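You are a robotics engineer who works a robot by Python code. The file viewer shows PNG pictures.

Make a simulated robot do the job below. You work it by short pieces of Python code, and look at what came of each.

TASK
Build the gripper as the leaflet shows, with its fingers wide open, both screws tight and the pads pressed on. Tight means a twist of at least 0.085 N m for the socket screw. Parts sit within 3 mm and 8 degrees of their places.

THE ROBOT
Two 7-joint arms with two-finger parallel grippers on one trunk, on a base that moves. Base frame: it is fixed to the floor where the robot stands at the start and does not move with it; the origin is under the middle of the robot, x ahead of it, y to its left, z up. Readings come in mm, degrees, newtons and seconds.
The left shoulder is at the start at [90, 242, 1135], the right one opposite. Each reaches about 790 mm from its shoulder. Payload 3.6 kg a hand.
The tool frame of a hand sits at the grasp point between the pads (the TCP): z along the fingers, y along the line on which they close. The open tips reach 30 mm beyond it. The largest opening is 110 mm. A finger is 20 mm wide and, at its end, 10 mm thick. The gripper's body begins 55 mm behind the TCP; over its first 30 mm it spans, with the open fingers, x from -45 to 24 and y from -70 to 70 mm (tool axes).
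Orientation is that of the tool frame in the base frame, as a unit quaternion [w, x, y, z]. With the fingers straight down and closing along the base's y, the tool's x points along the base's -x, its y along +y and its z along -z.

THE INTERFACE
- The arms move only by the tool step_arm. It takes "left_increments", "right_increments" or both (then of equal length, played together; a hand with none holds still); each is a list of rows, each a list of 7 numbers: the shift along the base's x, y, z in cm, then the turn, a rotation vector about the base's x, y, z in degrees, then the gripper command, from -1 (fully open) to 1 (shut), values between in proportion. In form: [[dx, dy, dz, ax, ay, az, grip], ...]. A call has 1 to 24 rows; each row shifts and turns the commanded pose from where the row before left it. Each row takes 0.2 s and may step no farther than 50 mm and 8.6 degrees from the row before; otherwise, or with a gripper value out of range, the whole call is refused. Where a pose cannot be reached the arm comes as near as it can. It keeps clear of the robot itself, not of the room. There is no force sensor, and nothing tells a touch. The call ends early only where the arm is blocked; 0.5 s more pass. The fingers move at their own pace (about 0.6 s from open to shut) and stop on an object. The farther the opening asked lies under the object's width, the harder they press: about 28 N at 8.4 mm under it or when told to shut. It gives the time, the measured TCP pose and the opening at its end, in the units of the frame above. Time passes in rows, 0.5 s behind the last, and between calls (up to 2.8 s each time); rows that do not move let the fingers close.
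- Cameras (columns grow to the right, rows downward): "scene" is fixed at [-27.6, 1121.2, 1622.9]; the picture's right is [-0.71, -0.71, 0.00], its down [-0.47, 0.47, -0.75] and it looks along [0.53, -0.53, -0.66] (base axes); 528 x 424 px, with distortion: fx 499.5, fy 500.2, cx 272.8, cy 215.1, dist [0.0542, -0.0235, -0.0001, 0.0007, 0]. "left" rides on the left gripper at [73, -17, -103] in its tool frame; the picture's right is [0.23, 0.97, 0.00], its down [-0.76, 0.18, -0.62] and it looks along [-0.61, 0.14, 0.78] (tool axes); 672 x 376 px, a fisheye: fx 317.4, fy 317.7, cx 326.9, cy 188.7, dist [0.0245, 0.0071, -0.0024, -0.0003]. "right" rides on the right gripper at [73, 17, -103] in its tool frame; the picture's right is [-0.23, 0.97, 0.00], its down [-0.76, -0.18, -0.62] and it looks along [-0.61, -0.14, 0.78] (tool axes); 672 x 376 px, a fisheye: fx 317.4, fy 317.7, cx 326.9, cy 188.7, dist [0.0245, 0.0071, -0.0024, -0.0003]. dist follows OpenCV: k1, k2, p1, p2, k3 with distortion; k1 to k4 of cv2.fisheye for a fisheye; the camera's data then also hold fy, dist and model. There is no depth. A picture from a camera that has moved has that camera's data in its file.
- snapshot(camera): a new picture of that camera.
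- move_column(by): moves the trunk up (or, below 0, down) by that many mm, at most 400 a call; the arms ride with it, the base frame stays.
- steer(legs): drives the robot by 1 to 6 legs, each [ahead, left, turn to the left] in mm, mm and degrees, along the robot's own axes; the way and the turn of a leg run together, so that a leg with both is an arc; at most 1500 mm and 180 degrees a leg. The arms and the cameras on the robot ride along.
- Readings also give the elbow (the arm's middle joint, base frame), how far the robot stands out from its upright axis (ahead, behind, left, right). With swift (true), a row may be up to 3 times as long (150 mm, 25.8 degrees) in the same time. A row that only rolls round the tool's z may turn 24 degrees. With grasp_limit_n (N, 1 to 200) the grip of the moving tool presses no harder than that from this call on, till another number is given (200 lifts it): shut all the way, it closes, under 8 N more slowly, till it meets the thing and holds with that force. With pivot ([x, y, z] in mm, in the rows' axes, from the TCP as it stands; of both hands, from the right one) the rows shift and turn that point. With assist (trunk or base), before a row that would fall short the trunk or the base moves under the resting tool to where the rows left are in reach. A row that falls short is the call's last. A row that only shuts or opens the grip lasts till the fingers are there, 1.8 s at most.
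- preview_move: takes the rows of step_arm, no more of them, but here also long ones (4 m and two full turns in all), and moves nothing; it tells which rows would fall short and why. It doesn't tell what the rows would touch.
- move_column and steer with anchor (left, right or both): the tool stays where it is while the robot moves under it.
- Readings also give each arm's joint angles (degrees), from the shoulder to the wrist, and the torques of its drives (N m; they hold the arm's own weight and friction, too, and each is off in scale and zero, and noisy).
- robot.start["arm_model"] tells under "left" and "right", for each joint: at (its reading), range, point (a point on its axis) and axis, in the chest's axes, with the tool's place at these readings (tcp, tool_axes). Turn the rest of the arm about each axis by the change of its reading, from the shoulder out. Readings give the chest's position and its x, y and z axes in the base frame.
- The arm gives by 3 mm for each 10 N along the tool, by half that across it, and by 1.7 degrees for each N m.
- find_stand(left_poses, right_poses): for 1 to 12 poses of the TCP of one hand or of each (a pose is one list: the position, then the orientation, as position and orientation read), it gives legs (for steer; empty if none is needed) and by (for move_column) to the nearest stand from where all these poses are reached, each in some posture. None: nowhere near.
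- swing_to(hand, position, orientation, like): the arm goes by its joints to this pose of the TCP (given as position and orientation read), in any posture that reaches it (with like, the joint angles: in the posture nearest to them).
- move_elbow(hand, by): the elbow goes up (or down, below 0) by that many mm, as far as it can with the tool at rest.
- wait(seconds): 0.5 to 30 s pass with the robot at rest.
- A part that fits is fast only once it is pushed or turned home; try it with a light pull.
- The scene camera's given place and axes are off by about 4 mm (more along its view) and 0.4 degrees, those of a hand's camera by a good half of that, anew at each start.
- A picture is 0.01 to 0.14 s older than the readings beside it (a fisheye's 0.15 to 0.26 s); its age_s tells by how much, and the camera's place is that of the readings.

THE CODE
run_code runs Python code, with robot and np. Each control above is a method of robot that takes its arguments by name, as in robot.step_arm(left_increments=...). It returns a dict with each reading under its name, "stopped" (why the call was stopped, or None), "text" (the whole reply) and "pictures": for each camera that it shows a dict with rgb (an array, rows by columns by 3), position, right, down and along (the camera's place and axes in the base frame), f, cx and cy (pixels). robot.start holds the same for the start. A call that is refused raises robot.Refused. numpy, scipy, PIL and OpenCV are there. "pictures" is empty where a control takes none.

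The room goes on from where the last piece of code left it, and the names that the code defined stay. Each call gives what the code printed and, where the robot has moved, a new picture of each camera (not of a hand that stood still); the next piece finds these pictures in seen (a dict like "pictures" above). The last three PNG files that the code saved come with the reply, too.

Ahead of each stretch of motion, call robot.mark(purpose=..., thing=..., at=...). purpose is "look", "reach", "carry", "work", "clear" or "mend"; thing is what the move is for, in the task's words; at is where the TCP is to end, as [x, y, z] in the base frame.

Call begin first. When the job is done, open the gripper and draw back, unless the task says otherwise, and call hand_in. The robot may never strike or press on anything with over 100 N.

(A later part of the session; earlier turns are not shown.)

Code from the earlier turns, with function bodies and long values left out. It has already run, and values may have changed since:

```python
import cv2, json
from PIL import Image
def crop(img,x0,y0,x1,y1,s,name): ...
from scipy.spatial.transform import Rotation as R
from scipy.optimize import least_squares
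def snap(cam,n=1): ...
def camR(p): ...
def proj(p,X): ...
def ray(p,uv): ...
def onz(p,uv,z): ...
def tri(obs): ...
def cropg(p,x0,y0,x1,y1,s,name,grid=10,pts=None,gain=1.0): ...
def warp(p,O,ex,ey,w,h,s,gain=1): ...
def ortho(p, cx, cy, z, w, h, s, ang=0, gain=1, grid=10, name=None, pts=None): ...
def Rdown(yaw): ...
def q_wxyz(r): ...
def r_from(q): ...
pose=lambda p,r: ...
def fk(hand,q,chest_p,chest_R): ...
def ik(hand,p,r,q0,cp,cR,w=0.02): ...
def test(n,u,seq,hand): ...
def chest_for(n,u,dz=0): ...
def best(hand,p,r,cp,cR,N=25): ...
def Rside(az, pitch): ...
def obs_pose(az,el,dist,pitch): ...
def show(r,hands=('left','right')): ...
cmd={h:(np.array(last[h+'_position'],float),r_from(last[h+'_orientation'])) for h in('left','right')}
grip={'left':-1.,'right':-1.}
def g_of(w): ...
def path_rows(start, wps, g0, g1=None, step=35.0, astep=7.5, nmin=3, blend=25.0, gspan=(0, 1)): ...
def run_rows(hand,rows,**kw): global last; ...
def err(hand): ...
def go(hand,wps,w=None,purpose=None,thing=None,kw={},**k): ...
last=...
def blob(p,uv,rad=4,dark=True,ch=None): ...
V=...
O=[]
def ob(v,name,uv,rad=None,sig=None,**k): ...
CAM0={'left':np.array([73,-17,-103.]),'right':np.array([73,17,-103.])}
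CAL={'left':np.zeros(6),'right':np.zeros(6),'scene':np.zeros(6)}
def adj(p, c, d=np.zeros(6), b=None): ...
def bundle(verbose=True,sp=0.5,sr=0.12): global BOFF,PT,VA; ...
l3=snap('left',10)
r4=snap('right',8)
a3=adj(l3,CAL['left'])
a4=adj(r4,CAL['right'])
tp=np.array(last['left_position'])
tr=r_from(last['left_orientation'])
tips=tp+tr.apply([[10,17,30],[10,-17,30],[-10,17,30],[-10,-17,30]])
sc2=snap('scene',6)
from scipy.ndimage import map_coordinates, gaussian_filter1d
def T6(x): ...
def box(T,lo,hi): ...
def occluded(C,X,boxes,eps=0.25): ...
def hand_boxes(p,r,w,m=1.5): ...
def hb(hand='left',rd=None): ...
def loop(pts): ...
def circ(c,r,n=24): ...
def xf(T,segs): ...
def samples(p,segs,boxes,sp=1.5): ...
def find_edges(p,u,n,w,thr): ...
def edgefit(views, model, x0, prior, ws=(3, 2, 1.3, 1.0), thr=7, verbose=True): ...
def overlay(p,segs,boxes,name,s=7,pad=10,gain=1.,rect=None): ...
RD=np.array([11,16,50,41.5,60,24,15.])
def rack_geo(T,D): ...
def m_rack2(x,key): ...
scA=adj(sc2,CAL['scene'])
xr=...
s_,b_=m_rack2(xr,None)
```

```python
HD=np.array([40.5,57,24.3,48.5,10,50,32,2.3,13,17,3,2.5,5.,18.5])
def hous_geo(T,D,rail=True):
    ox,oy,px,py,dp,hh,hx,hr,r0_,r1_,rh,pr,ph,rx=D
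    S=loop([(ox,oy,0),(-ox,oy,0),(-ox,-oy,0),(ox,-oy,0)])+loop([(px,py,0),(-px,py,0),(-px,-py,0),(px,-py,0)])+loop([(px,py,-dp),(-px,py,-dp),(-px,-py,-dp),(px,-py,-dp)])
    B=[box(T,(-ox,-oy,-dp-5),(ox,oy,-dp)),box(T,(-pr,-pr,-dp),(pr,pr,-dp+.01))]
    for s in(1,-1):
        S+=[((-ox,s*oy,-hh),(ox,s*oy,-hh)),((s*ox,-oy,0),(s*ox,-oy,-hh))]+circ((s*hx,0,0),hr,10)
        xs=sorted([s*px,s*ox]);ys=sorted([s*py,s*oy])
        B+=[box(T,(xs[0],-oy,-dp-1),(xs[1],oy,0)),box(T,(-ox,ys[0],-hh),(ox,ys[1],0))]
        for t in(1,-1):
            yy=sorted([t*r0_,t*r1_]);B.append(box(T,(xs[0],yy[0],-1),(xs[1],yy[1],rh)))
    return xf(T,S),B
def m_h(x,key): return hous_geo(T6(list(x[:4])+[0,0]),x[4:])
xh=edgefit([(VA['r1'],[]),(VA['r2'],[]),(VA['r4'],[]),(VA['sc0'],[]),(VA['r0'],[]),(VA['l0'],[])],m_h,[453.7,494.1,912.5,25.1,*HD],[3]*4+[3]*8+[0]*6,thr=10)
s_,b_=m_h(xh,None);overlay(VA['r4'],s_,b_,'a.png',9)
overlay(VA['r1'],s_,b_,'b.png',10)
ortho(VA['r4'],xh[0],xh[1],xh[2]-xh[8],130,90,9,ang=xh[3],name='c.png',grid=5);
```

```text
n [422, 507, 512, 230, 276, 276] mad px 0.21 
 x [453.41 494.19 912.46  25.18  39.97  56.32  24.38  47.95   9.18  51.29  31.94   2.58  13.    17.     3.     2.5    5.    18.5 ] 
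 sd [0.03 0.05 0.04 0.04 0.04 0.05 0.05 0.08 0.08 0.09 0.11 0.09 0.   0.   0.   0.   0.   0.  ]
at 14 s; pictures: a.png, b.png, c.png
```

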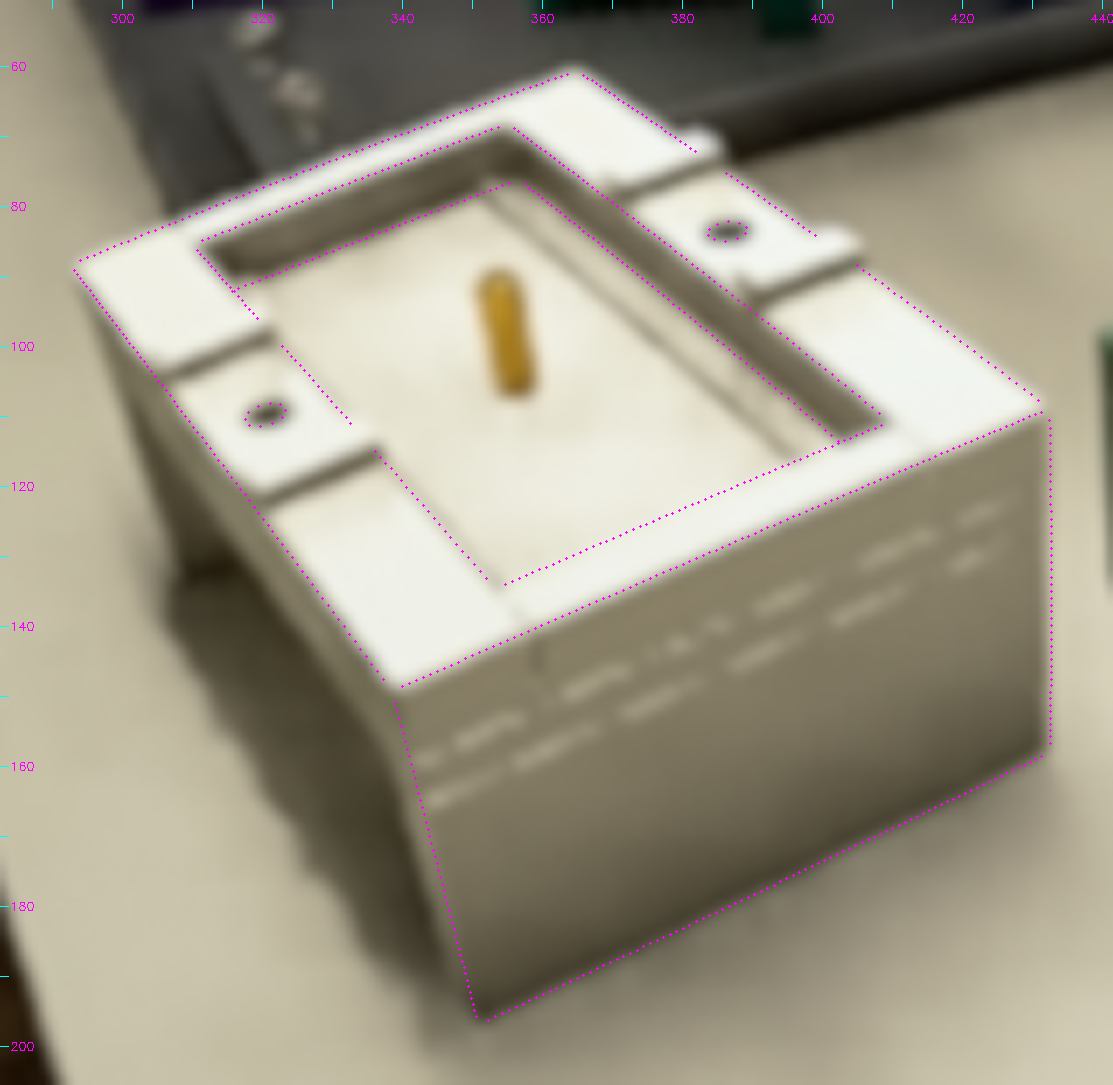

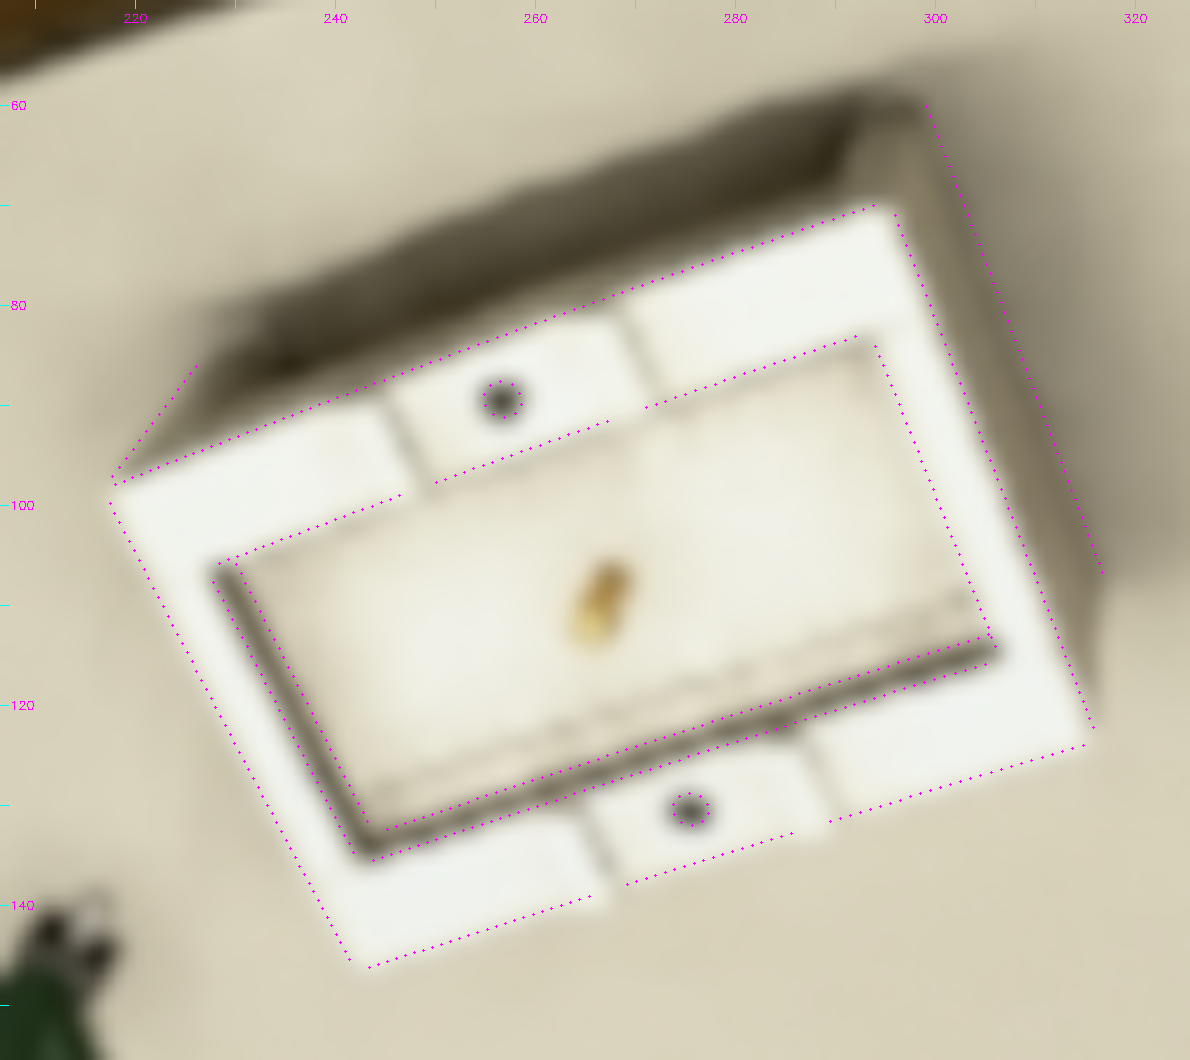

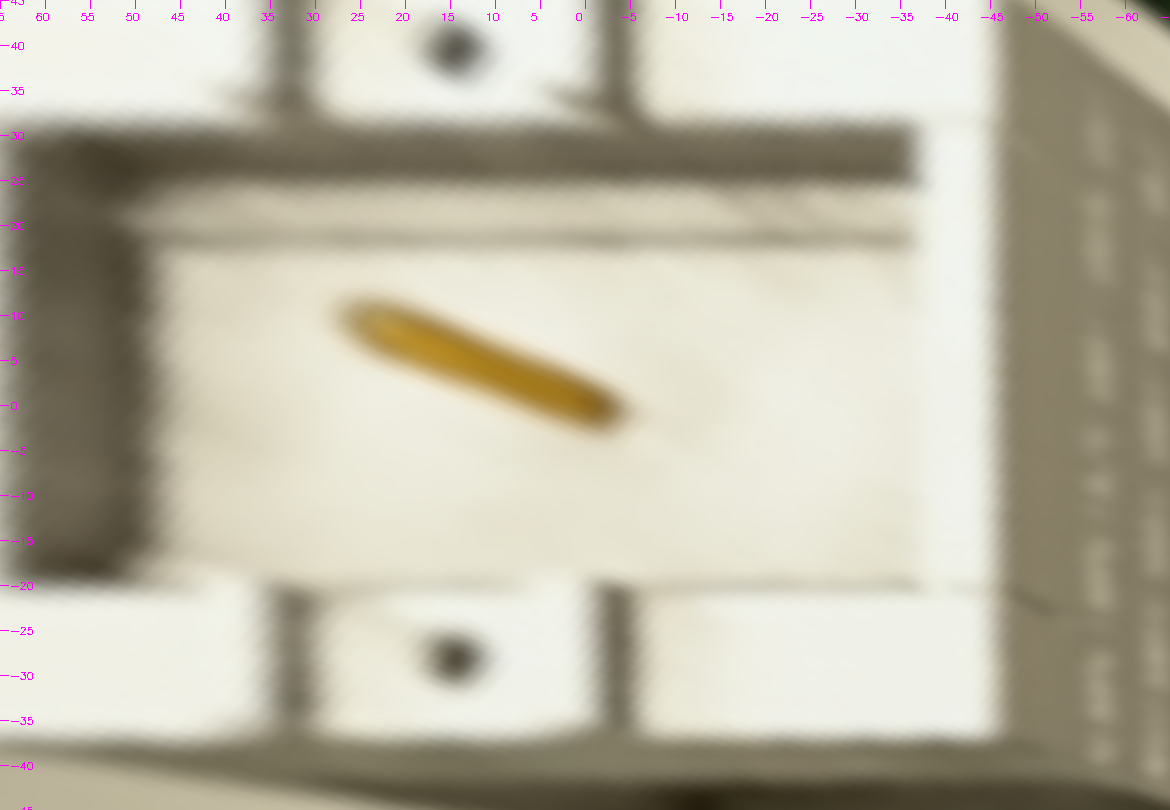

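```python
RD=xr[7:].copy(); HD=xh[4:].copy()
tg=np.array([506.7,672.4,926.3])-[0.7,0.4,0.8]
go('left',[(tg+[0,0,28],Rdown(81.0)),(tg,Rdown(81.0))],w=26,purpose='reach',thing='first finger rack',step=16,blend=8)
l4=snap('left',8); r5=snap('right',6)
a=adj(l4,CAL['left']);b=adj(r5,CAL['right'])
def m_rack(x,key): return rack_geo(T6(x),RD)
x=edgefit([(a,hb())],m_rack,[*xr[:4],0,0],[3,3,.3,3,0,0])
s_,b_=m_rack(x,None);overlay(a,s_,b_+hb(),'a.png',8,gain=1.5,pad=30);
```

```text
t 15.8 stopped None
left [505.3, 674.0, 926.0] yaw 81.08 z [-0.0004, -0.0056, -1.0] open 26.1
   q [102.3, 17.5, -96.3, 69.0, 125.3, -102.2, 144.0] tau [16.36, -0.43, 6.97, 0.37, 0.07, 0.03, -0.04]
   err [-0.7  2.   0.5] [-0.32  0.03  0.08]
n [182] mad px 0.19 
 x [507.62 674.57 910.21 174.71   0.     0.  ] 
 sd [0.04 0.3  0.58 0.34 0.   0.  ]
at 16 s; pictures: scene, left, a.png
```

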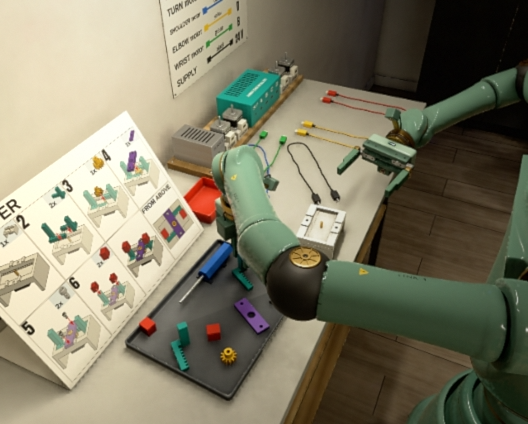

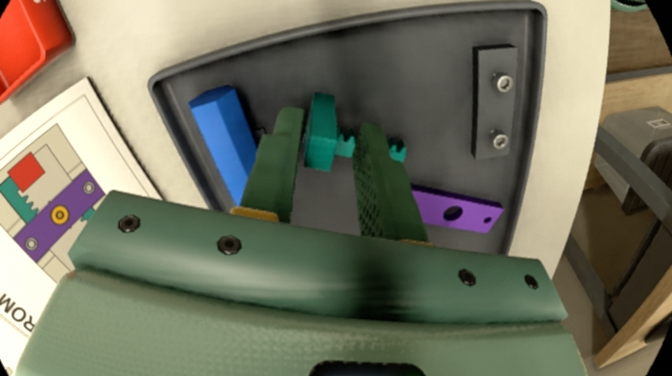

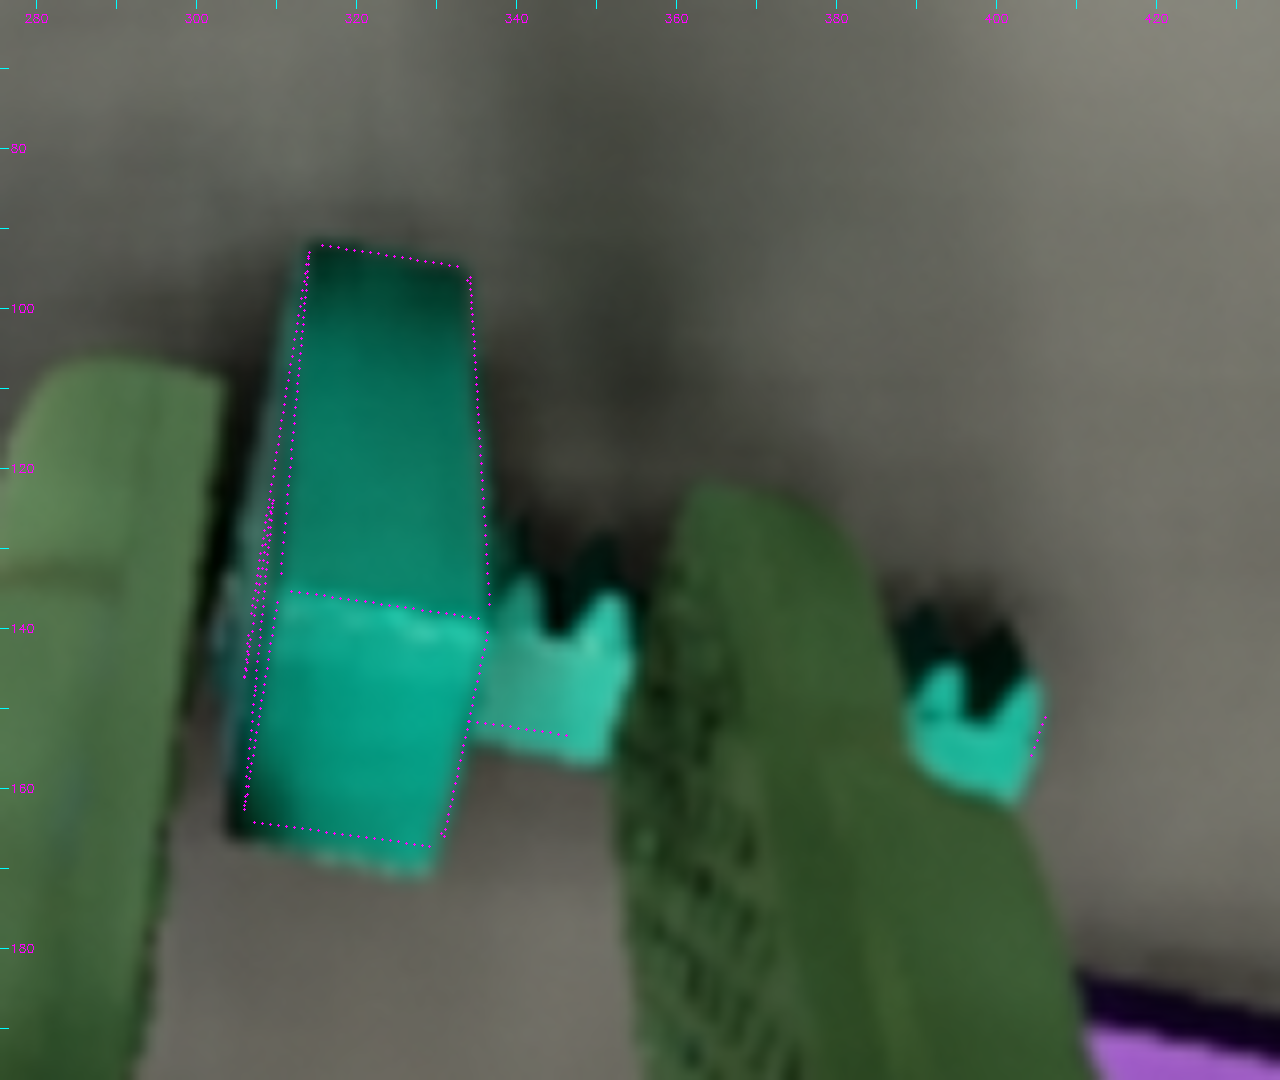

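```python
def m_rackD(x,key): return rack_geo(T6(x),x[6:])
x=edgefit([(a,hb())],m_rackD,[507.7,672.8,916.3,171,0,0,*RD],[3,3,0,1.,0,0,.5,.7,.5,.5,.5,.5,0],ws=(4,3,2,1.3,1))
s_,b_=m_rackD(x,None);overlay(a,s_,b_+hb(),'a.png',8,gain=1.5,pad=30)
tp=np.array(last['left_position']);tr=r_from(last['left_orientation']);print('in tool',tr.inv().apply(x[:3]-tp))
for n in('scr1','scr2','cov1'):print(proj(a,PT[n]))
print(blob(l4,(487,220),5))
cropg(l4,470,60,530,160,9,'b.png',pts=proj(a,[PT['scr1'],PT['scr2']]))
tips=tp+tr.apply([[10,13.05,30],[10,-13.05,30],[-10,13.05,30],[-10,-13.05,30]]);print(proj(a,tips))
print(l4['position'],tp+tr.apply(CAM0['left']))
```

```text
n [214] mad px 0.24 
 x [508.45 671.5  916.3  170.01   0.     0.    11.22  15.77  49.53  41.97  59.87  23.98  14.97] 
 sd [0.05 0.08 0.   0.28 0.   0.   0.11 0.15 0.44 0.65 0.5  0.39 0.  ]
in tool [ 1.92 -3.49  9.71]
[[507.48  83.55]]
[[502.91 141.52]]
[[489.36 219.97]]
(487.0965483807112, 219.62912658290637)
[[358.34 122.82]
 [303.5  111.17]
 [347.12 157.52]
 [295.75 147.41]]
[ 510.4  599.8 1028.2] [ 510.82  599.83 1029.42]
at 16 s; pictures: a.png, b.png
```

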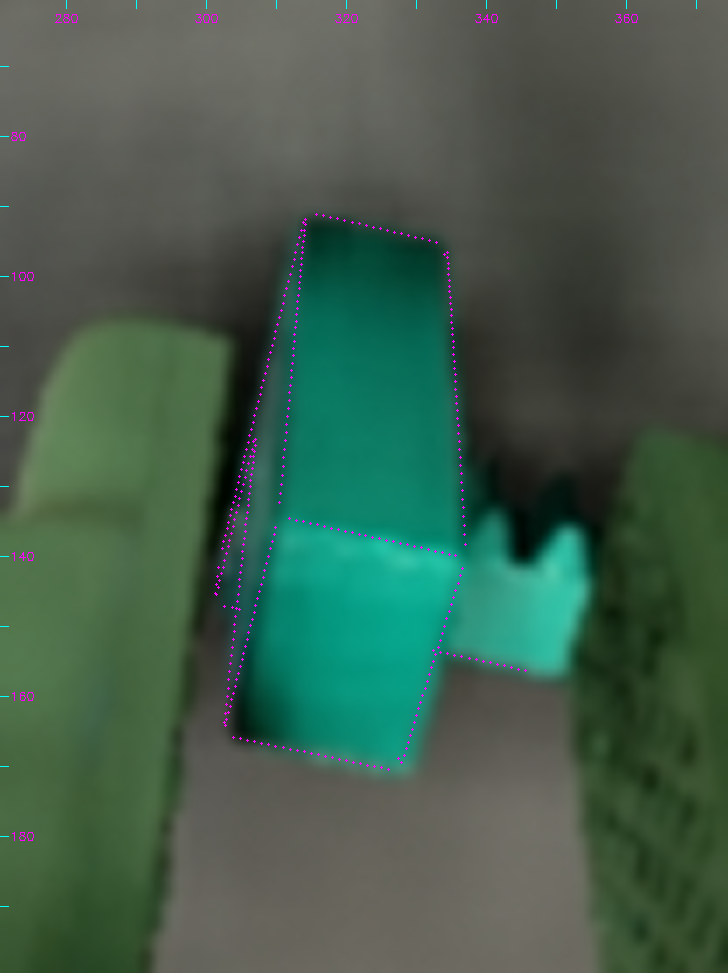

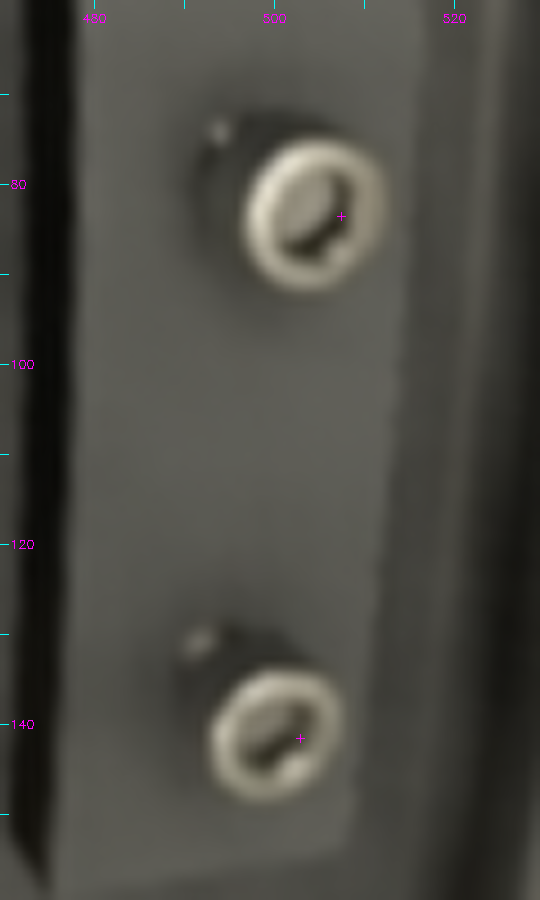

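```python
def nudge(hand,d,yaw=0,w=None,n=2,hold=0,kw={},rv=None,quiet=False):
    g=grip[hand]; rv=np.array([0,0,yaw],float) if rv is None else np.array(rv,float)
    rows=[[*(np.array(d,float)/10/n),*(rv/n),g] for i in range(n)]
    if w is not None: rows+=[[0,0,0,0,0,0,g_of(w)]]
    rows+=[[0,0,0,0,0,0,rows[-1][6]]]*hold
    r=run_rows(hand,[[float(v) for v in x] for x in rows],**kw)
    if not quiet: show(r,(hand,)); print('   err',*err(hand))
    return r
robot.mark(purpose='reach',thing='first finger rack',at=[508.,672.,926.])
nudge('left',tr.apply([1.5,-3.6,0]),w=0,hold=1)
l5=snap('left',8); r6=snap('right',6)
a=adj(l5,CAL['left'])
x=edgefit([(a,hb())],m_rackD,[*(np.array(last['left_position'])+tr.apply([0,0.8,0]))[:2],916.3,171,0,0,*RD],[3,3,0,1.,0,0,.5,.7,.5,.5,.5,.5,0],ws=(4,3,2,1.3,1))
s_,b_=m_rackD(x,None);overlay(a,s_,b_+hb(),'a.png',8,gain=1.5,pad=30)
for n in('scr1','scr2','cov1'):print(proj(a,PT[n]))
cropg(l5,470,60,530,160,9,'b.png',pts=proj(a,[PT['scr1'],PT['scr2']]));
```

```text
t 17.2 stopped None
left [508.6, 671.6, 924.8] yaw 81.08 z [-0.0017, -0.0041, -1.0] open 10.7
   q [102.1, 16.4, -96.2, 67.4, 125.3, -102.3, 143.6] tau [16.64, -0.16, 6.8, 0.53, 0.08, 0.08, -0.04]
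   err [-0.72  1.64 -0.71] [-0.24  0.1   0.08]
n [69] mad px 0.13 
 x [508.69 673.15 916.3  171.64   0.     0.    11.5   16.03  51.08  41.48  60.36  24.14  14.97] 
 sd [0.17 0.1  0.   0.63 0.   0.   0.27 0.18 0.47 0.56 0.53 0.46 0.  ]
[[512.03  88.32]]
[[506.76 145.14]]
[[492.2  221.93]]
at 17 s; pictures: scene, left, a.png, b.png
```

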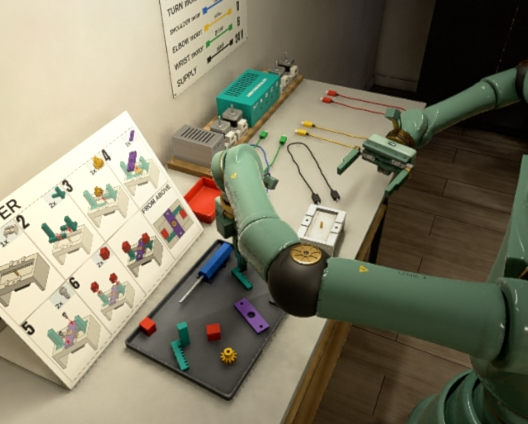

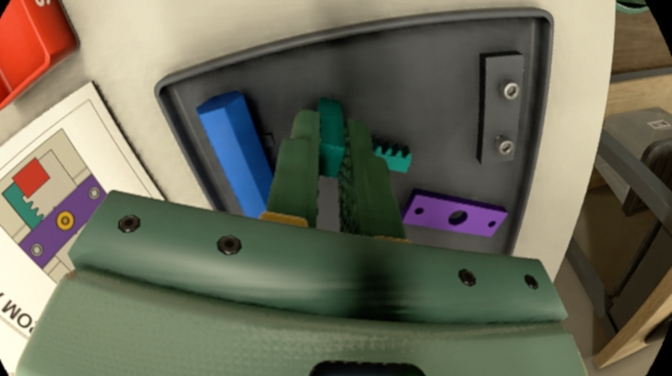

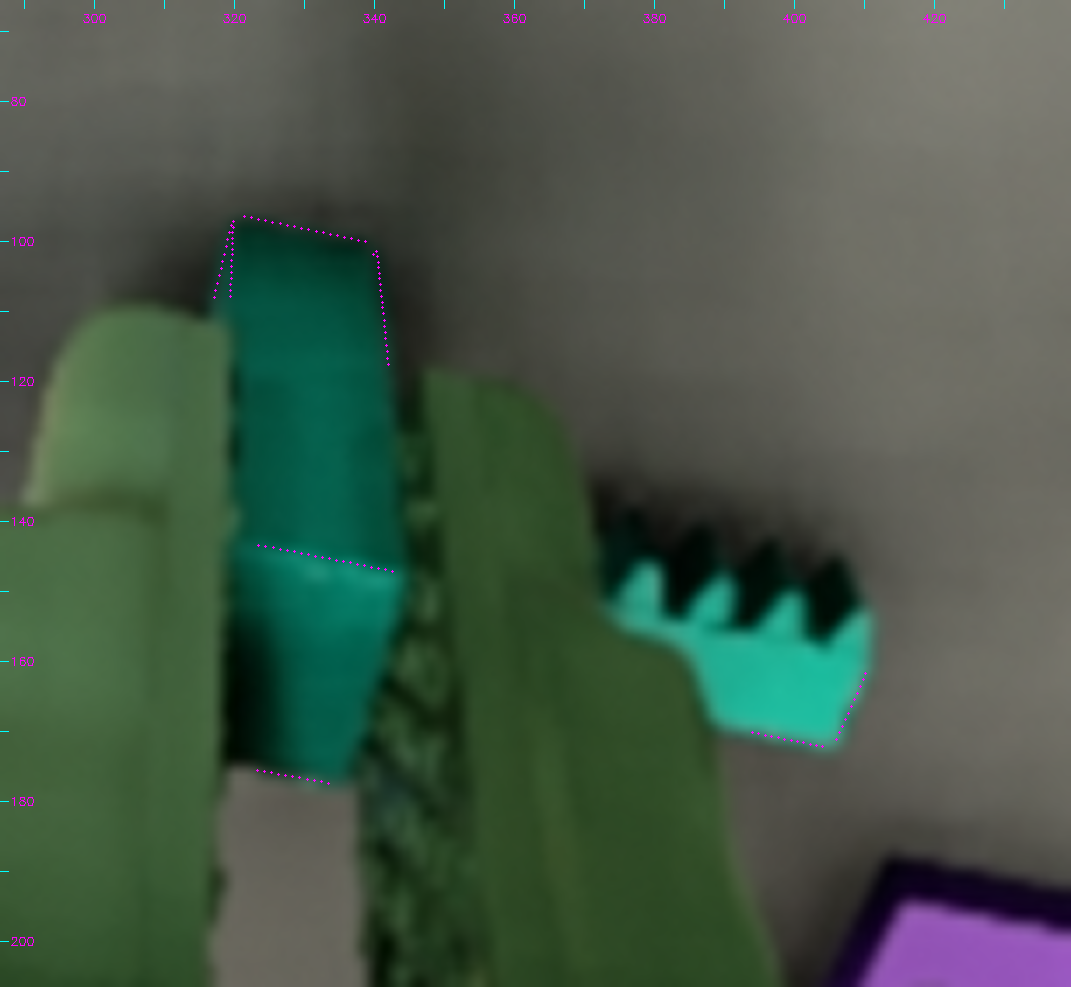

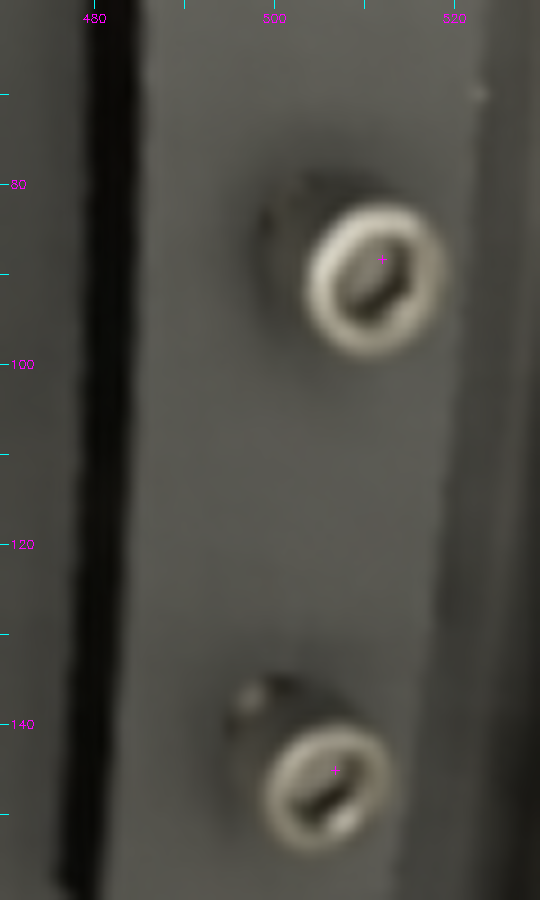

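```python
TH=T6(list(xh[:4])+[0,0])
def hw(x,y,z): return TH[0]+TH[1]@np.array([x,y,z],float)
p0,r0_=cmd['left']; yH=xh[3]
tg=hw(-0.8,-41.3,10+51.4+9)
go('left',[(p0+[0,0,55],Rdown(76)),(hw(5,10,95),Rdown(38)),(tg,Rdown(yH))],purpose='carry',thing='first finger rack',step=30,blend=30)
l6=snap('left',10); r7=snap('right',10)
cropg(l6,230,50,560,230,4,'a.png',grid=20)
cropg(r7,280,0,450,160,7,'b.png');
```

```text
t 20.2 stopped None
left [471.0, 454.8, 983.5] yaw 25.07 z [-0.0009, 0.0039, -1.0] open 10.7
   q [105.6, -6.1, -89.0, 70.3, 130.8, -112.6, 118.3] tau [14.61, 1.15, 7.05, 0.72, 0.08, 0.09, 0.02]
   err [ 0.74 -1.68  0.64] [ 0.22  0.05 -0.11]
at 20 s; pictures: scene, left, a.png, b.png
```

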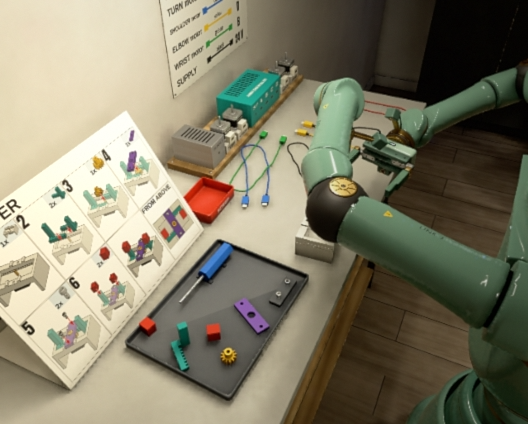

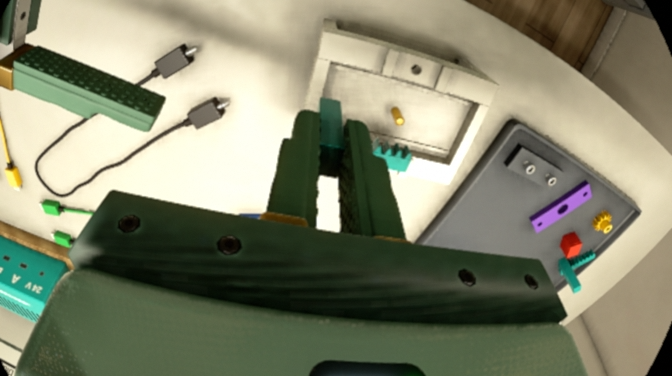

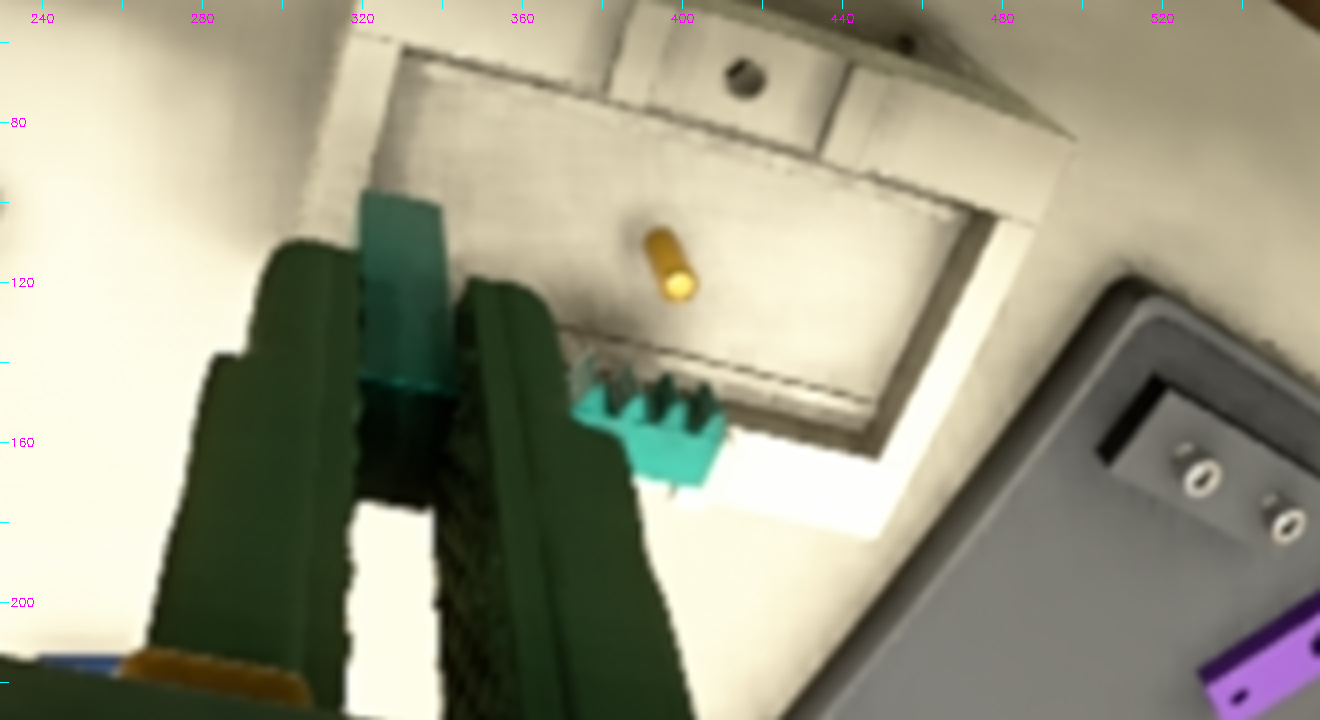

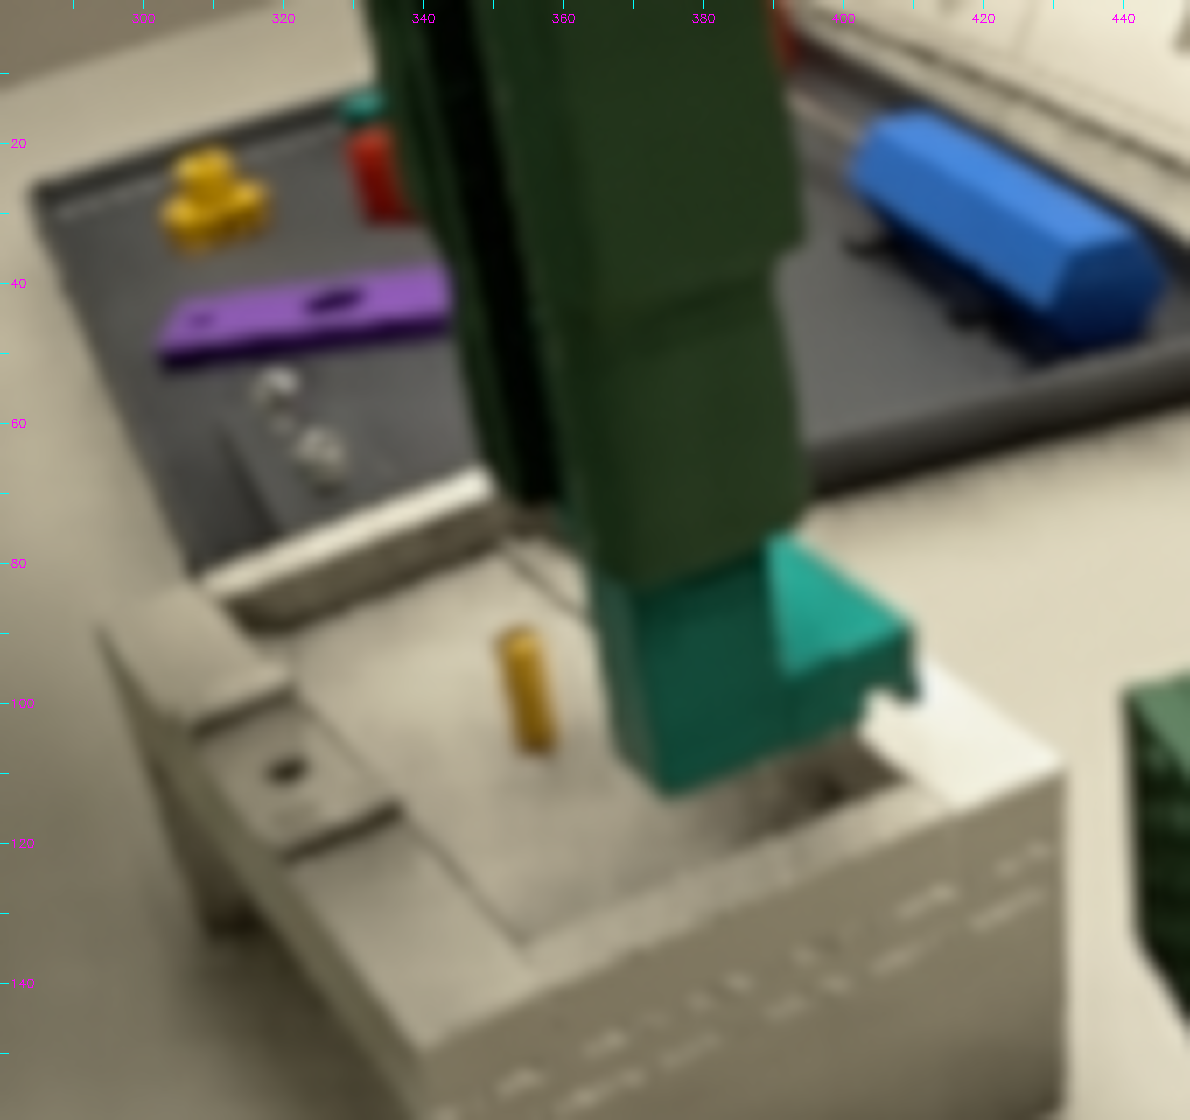

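```python
def moved(segs,boxes,C,d):
    Q=R.from_rotvec(np.radians(d[3:6])).as_matrix()
    f=lambda X:(X-C-d[:3])@Q+C
    return f(segs),[(f(o),Q.T@M,lo,hi) for o,M,lo,hi in boxes]
def register(p,cam,occ,geo=None,ws=(4,3,2,1.3,1),verbose=True,d0=None,sp=1.2,sr=.25):
    a=adj(p,CAL[cam]); S,B=geo if geo is not None else hous_geo(TH,HD)
    d=edgefit([(a,[])],lambda x,k:moved(S,B+occ,a['position'],x),np.zeros(6) if d0 is None else d0,[sp]*3+[sr]*3,ws=ws,thr=6,verbose=verbose)
    return adj(p,CAL[cam],d)
def grow(B,m): return [(o,M,lo-m,hi+m) for o,M,lo,hi in B]
def inH(x): 
    return np.r_[(np.array(x[:3])-TH[0])@TH[1],(x[3]-yH+180)%360-180,x[4:6]]
xg=[*(np.array(last['left_position'])-[0,0,8.6]),yH+90,0,0]
occ=hb()+grow(rack_geo(T6(xg),RD)[1],2)
a=register(l6,'left',occ);b=register(r7,'right',occ)
S,B=hous_geo(TH,HD)
x=edgefit([(a,hb()),(b,hb())],m_rackD,[*xg,*RD],[3,3,3,1.,1,1,.3,.5,.5,.3,.3,.3,0],ws=(4,3,2,1.3,1));print(inH(x))
s_,b_=m_rackD(x,None)
overlay(a,np.r_[S,s_],B+b_+hb(),'a.png',7);overlay(b,np.r_[S,s_],B+b_+hb(),'b.png',8);
```

```text
n [533] mad px 0.25 
 x [-0.95  2.4   3.42 -1.65 -0.28 -0.19] 
 sd [0.58 0.45 0.39 0.14 0.19 0.05]
n [394] mad px 0.22 
 x [-0.48 -0.5   1.5  -0.03 -0.1   0.02] 
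 sd [0.57 0.25 0.4  0.08 0.11 0.1 ]
n [61, 98] mad px 0.14 
 x [472.95 455.   975.43 114.31   0.33  -0.63  11.59  14.97  51.44  42.66  60.86  23.41  14.97] 
 sd [0.25 0.31 0.46 0.37 0.43 0.37 0.14 0.16 0.46 0.52 0.34 0.22 0.  ]
[  1.   -43.78  62.97  89.13   0.33  -0.63]
at 20 s; pictures: a.png, b.png
```

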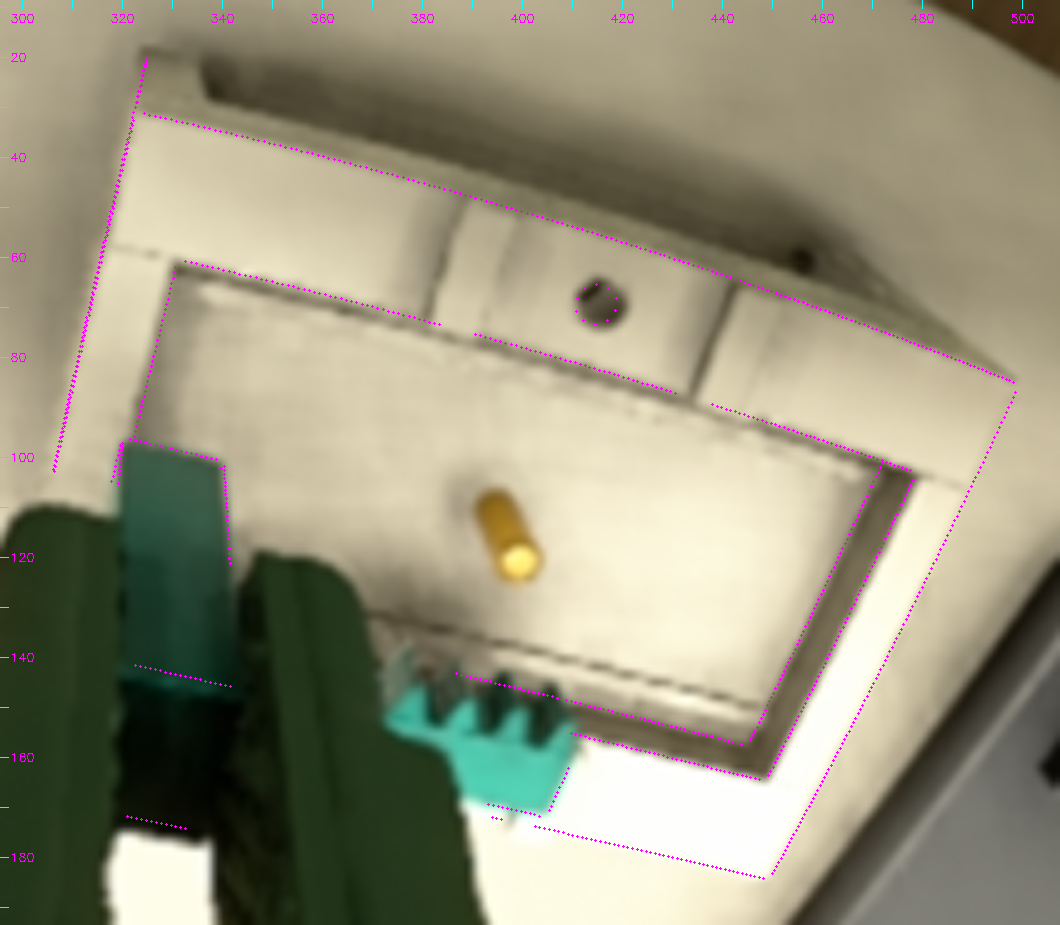

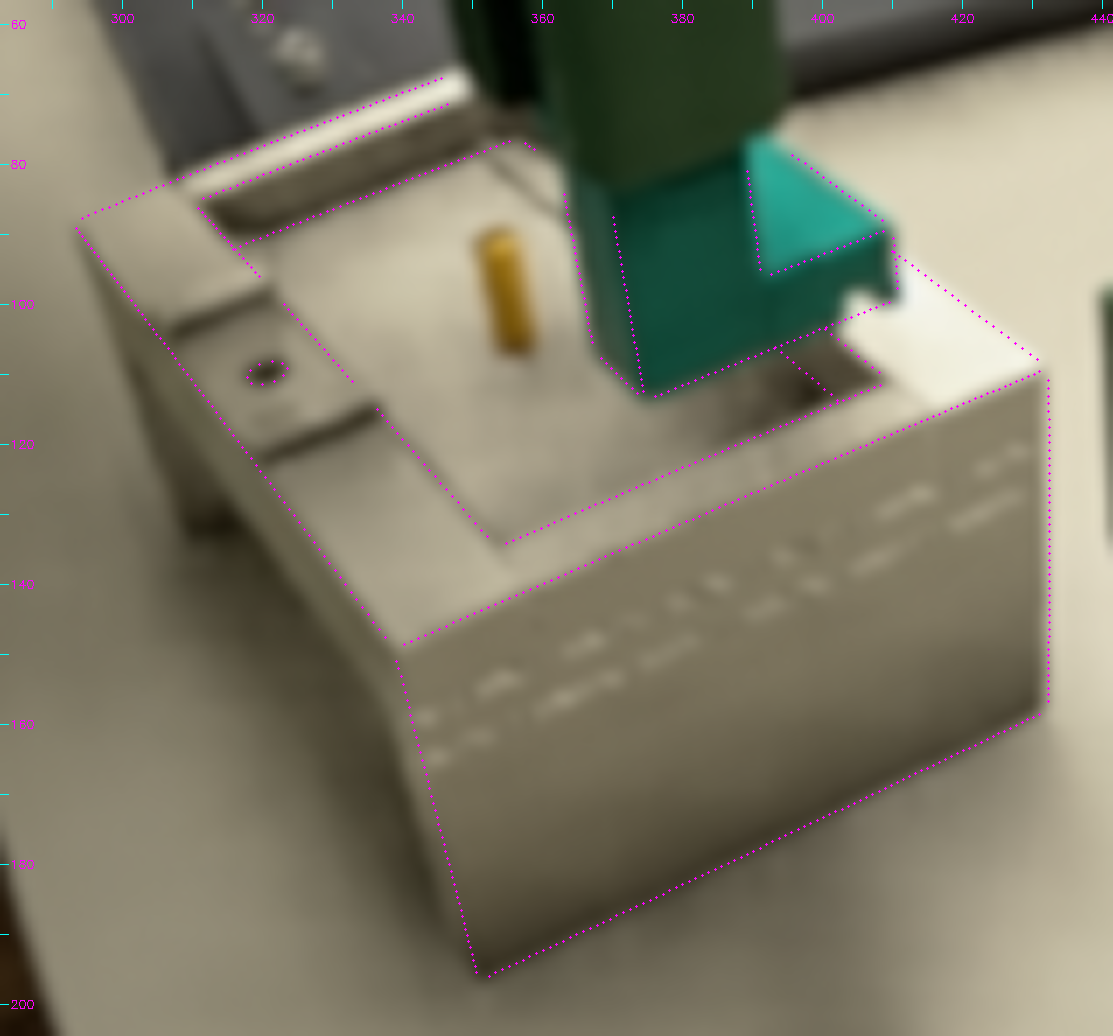

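```python
def prof(p,a_,b_,w=5):
    a_,b_=np.array(a_,float),np.array(b_,float);d=(b_-a_)/np.linalg.norm(b_-a_);n=np.array([-d[1],d[0]])
    s=np.arange(-w,w+.01,.5);u=a_+np.linspace(0,1,30)[:,None]*(b_-a_);G=u[:,None]+s[None,:,None]*n
    return map_coordinates(p['f32'][...,1],[G[...,1],G[...,0]],order=3).mean(0)
for pr in (prof(l6,(456,149),(472,116)),prof(r4,(365,137.5),(420,113.5)),prof(l6,(346,119),(354,119.8))):
    print(np.round(pr));print(np.round(np.diff(pr)));print(np.round(np.diff((pr/255)**2.2*255)))
cropg(l6,370,40,500,190,8,'a.png');
cropg(l6,490,140,650,300,7,'b.png');
```

```text
[101.  96.  96.  99. 102. 104. 106. 107. 108. 110. 118. 136. 164. 198. 228. 247. 254. 254. 254. 254. 253.]
[-6.  1.  3.  3.  2.  2.  1.  1.  2.  8. 18. 28. 33. 30. 19.  7.  0. -0. -0. -0.]
[-4.  0.  2.  2.  2.  1.  1.  1.  2.  7. 17. 33. 49. 54. 38. 14.  1. -1. -0. -0.]
[240. 242. 243. 243. 243. 243. 241. 238. 231. 219. 202. 182. 162. 145. 135. 130. 128. 129. 129. 129. 129.]
[  2.   1.   0.   0.  -0.  -1.  -3.  -7. -12. -17. -20. -20. -16. -10.  -5.  -1.   0.   0.   0.  -0.]
[  3.   2.   1.   0.  -1.  -3.  -7. -14. -23. -30. -31. -27. -19. -11.  -5.  -1.   0.   0.   0.  -0.]
[170. 168. 167. 166. 165. 163. 157. 147. 132. 112.  90.  71.  58.  52.  51.  52.  52.  51.  50.  49.  48.]
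[ -2.  -1.  -1.  -1.  -3.  -6. -10. -15. -20. -22. -19. -13.  -6.  -1.   0.  -0.  -1.  -1.  -1.  -1.]
[ -2.  -1.  -1.  -1.  -3.  -7. -12. -16. -18. -16. -11.  -5.  -2.  -0.   0.  -0.  -0.  -0.  -0.  -0.]
at 20 s; pictures: a.png, b.png
```

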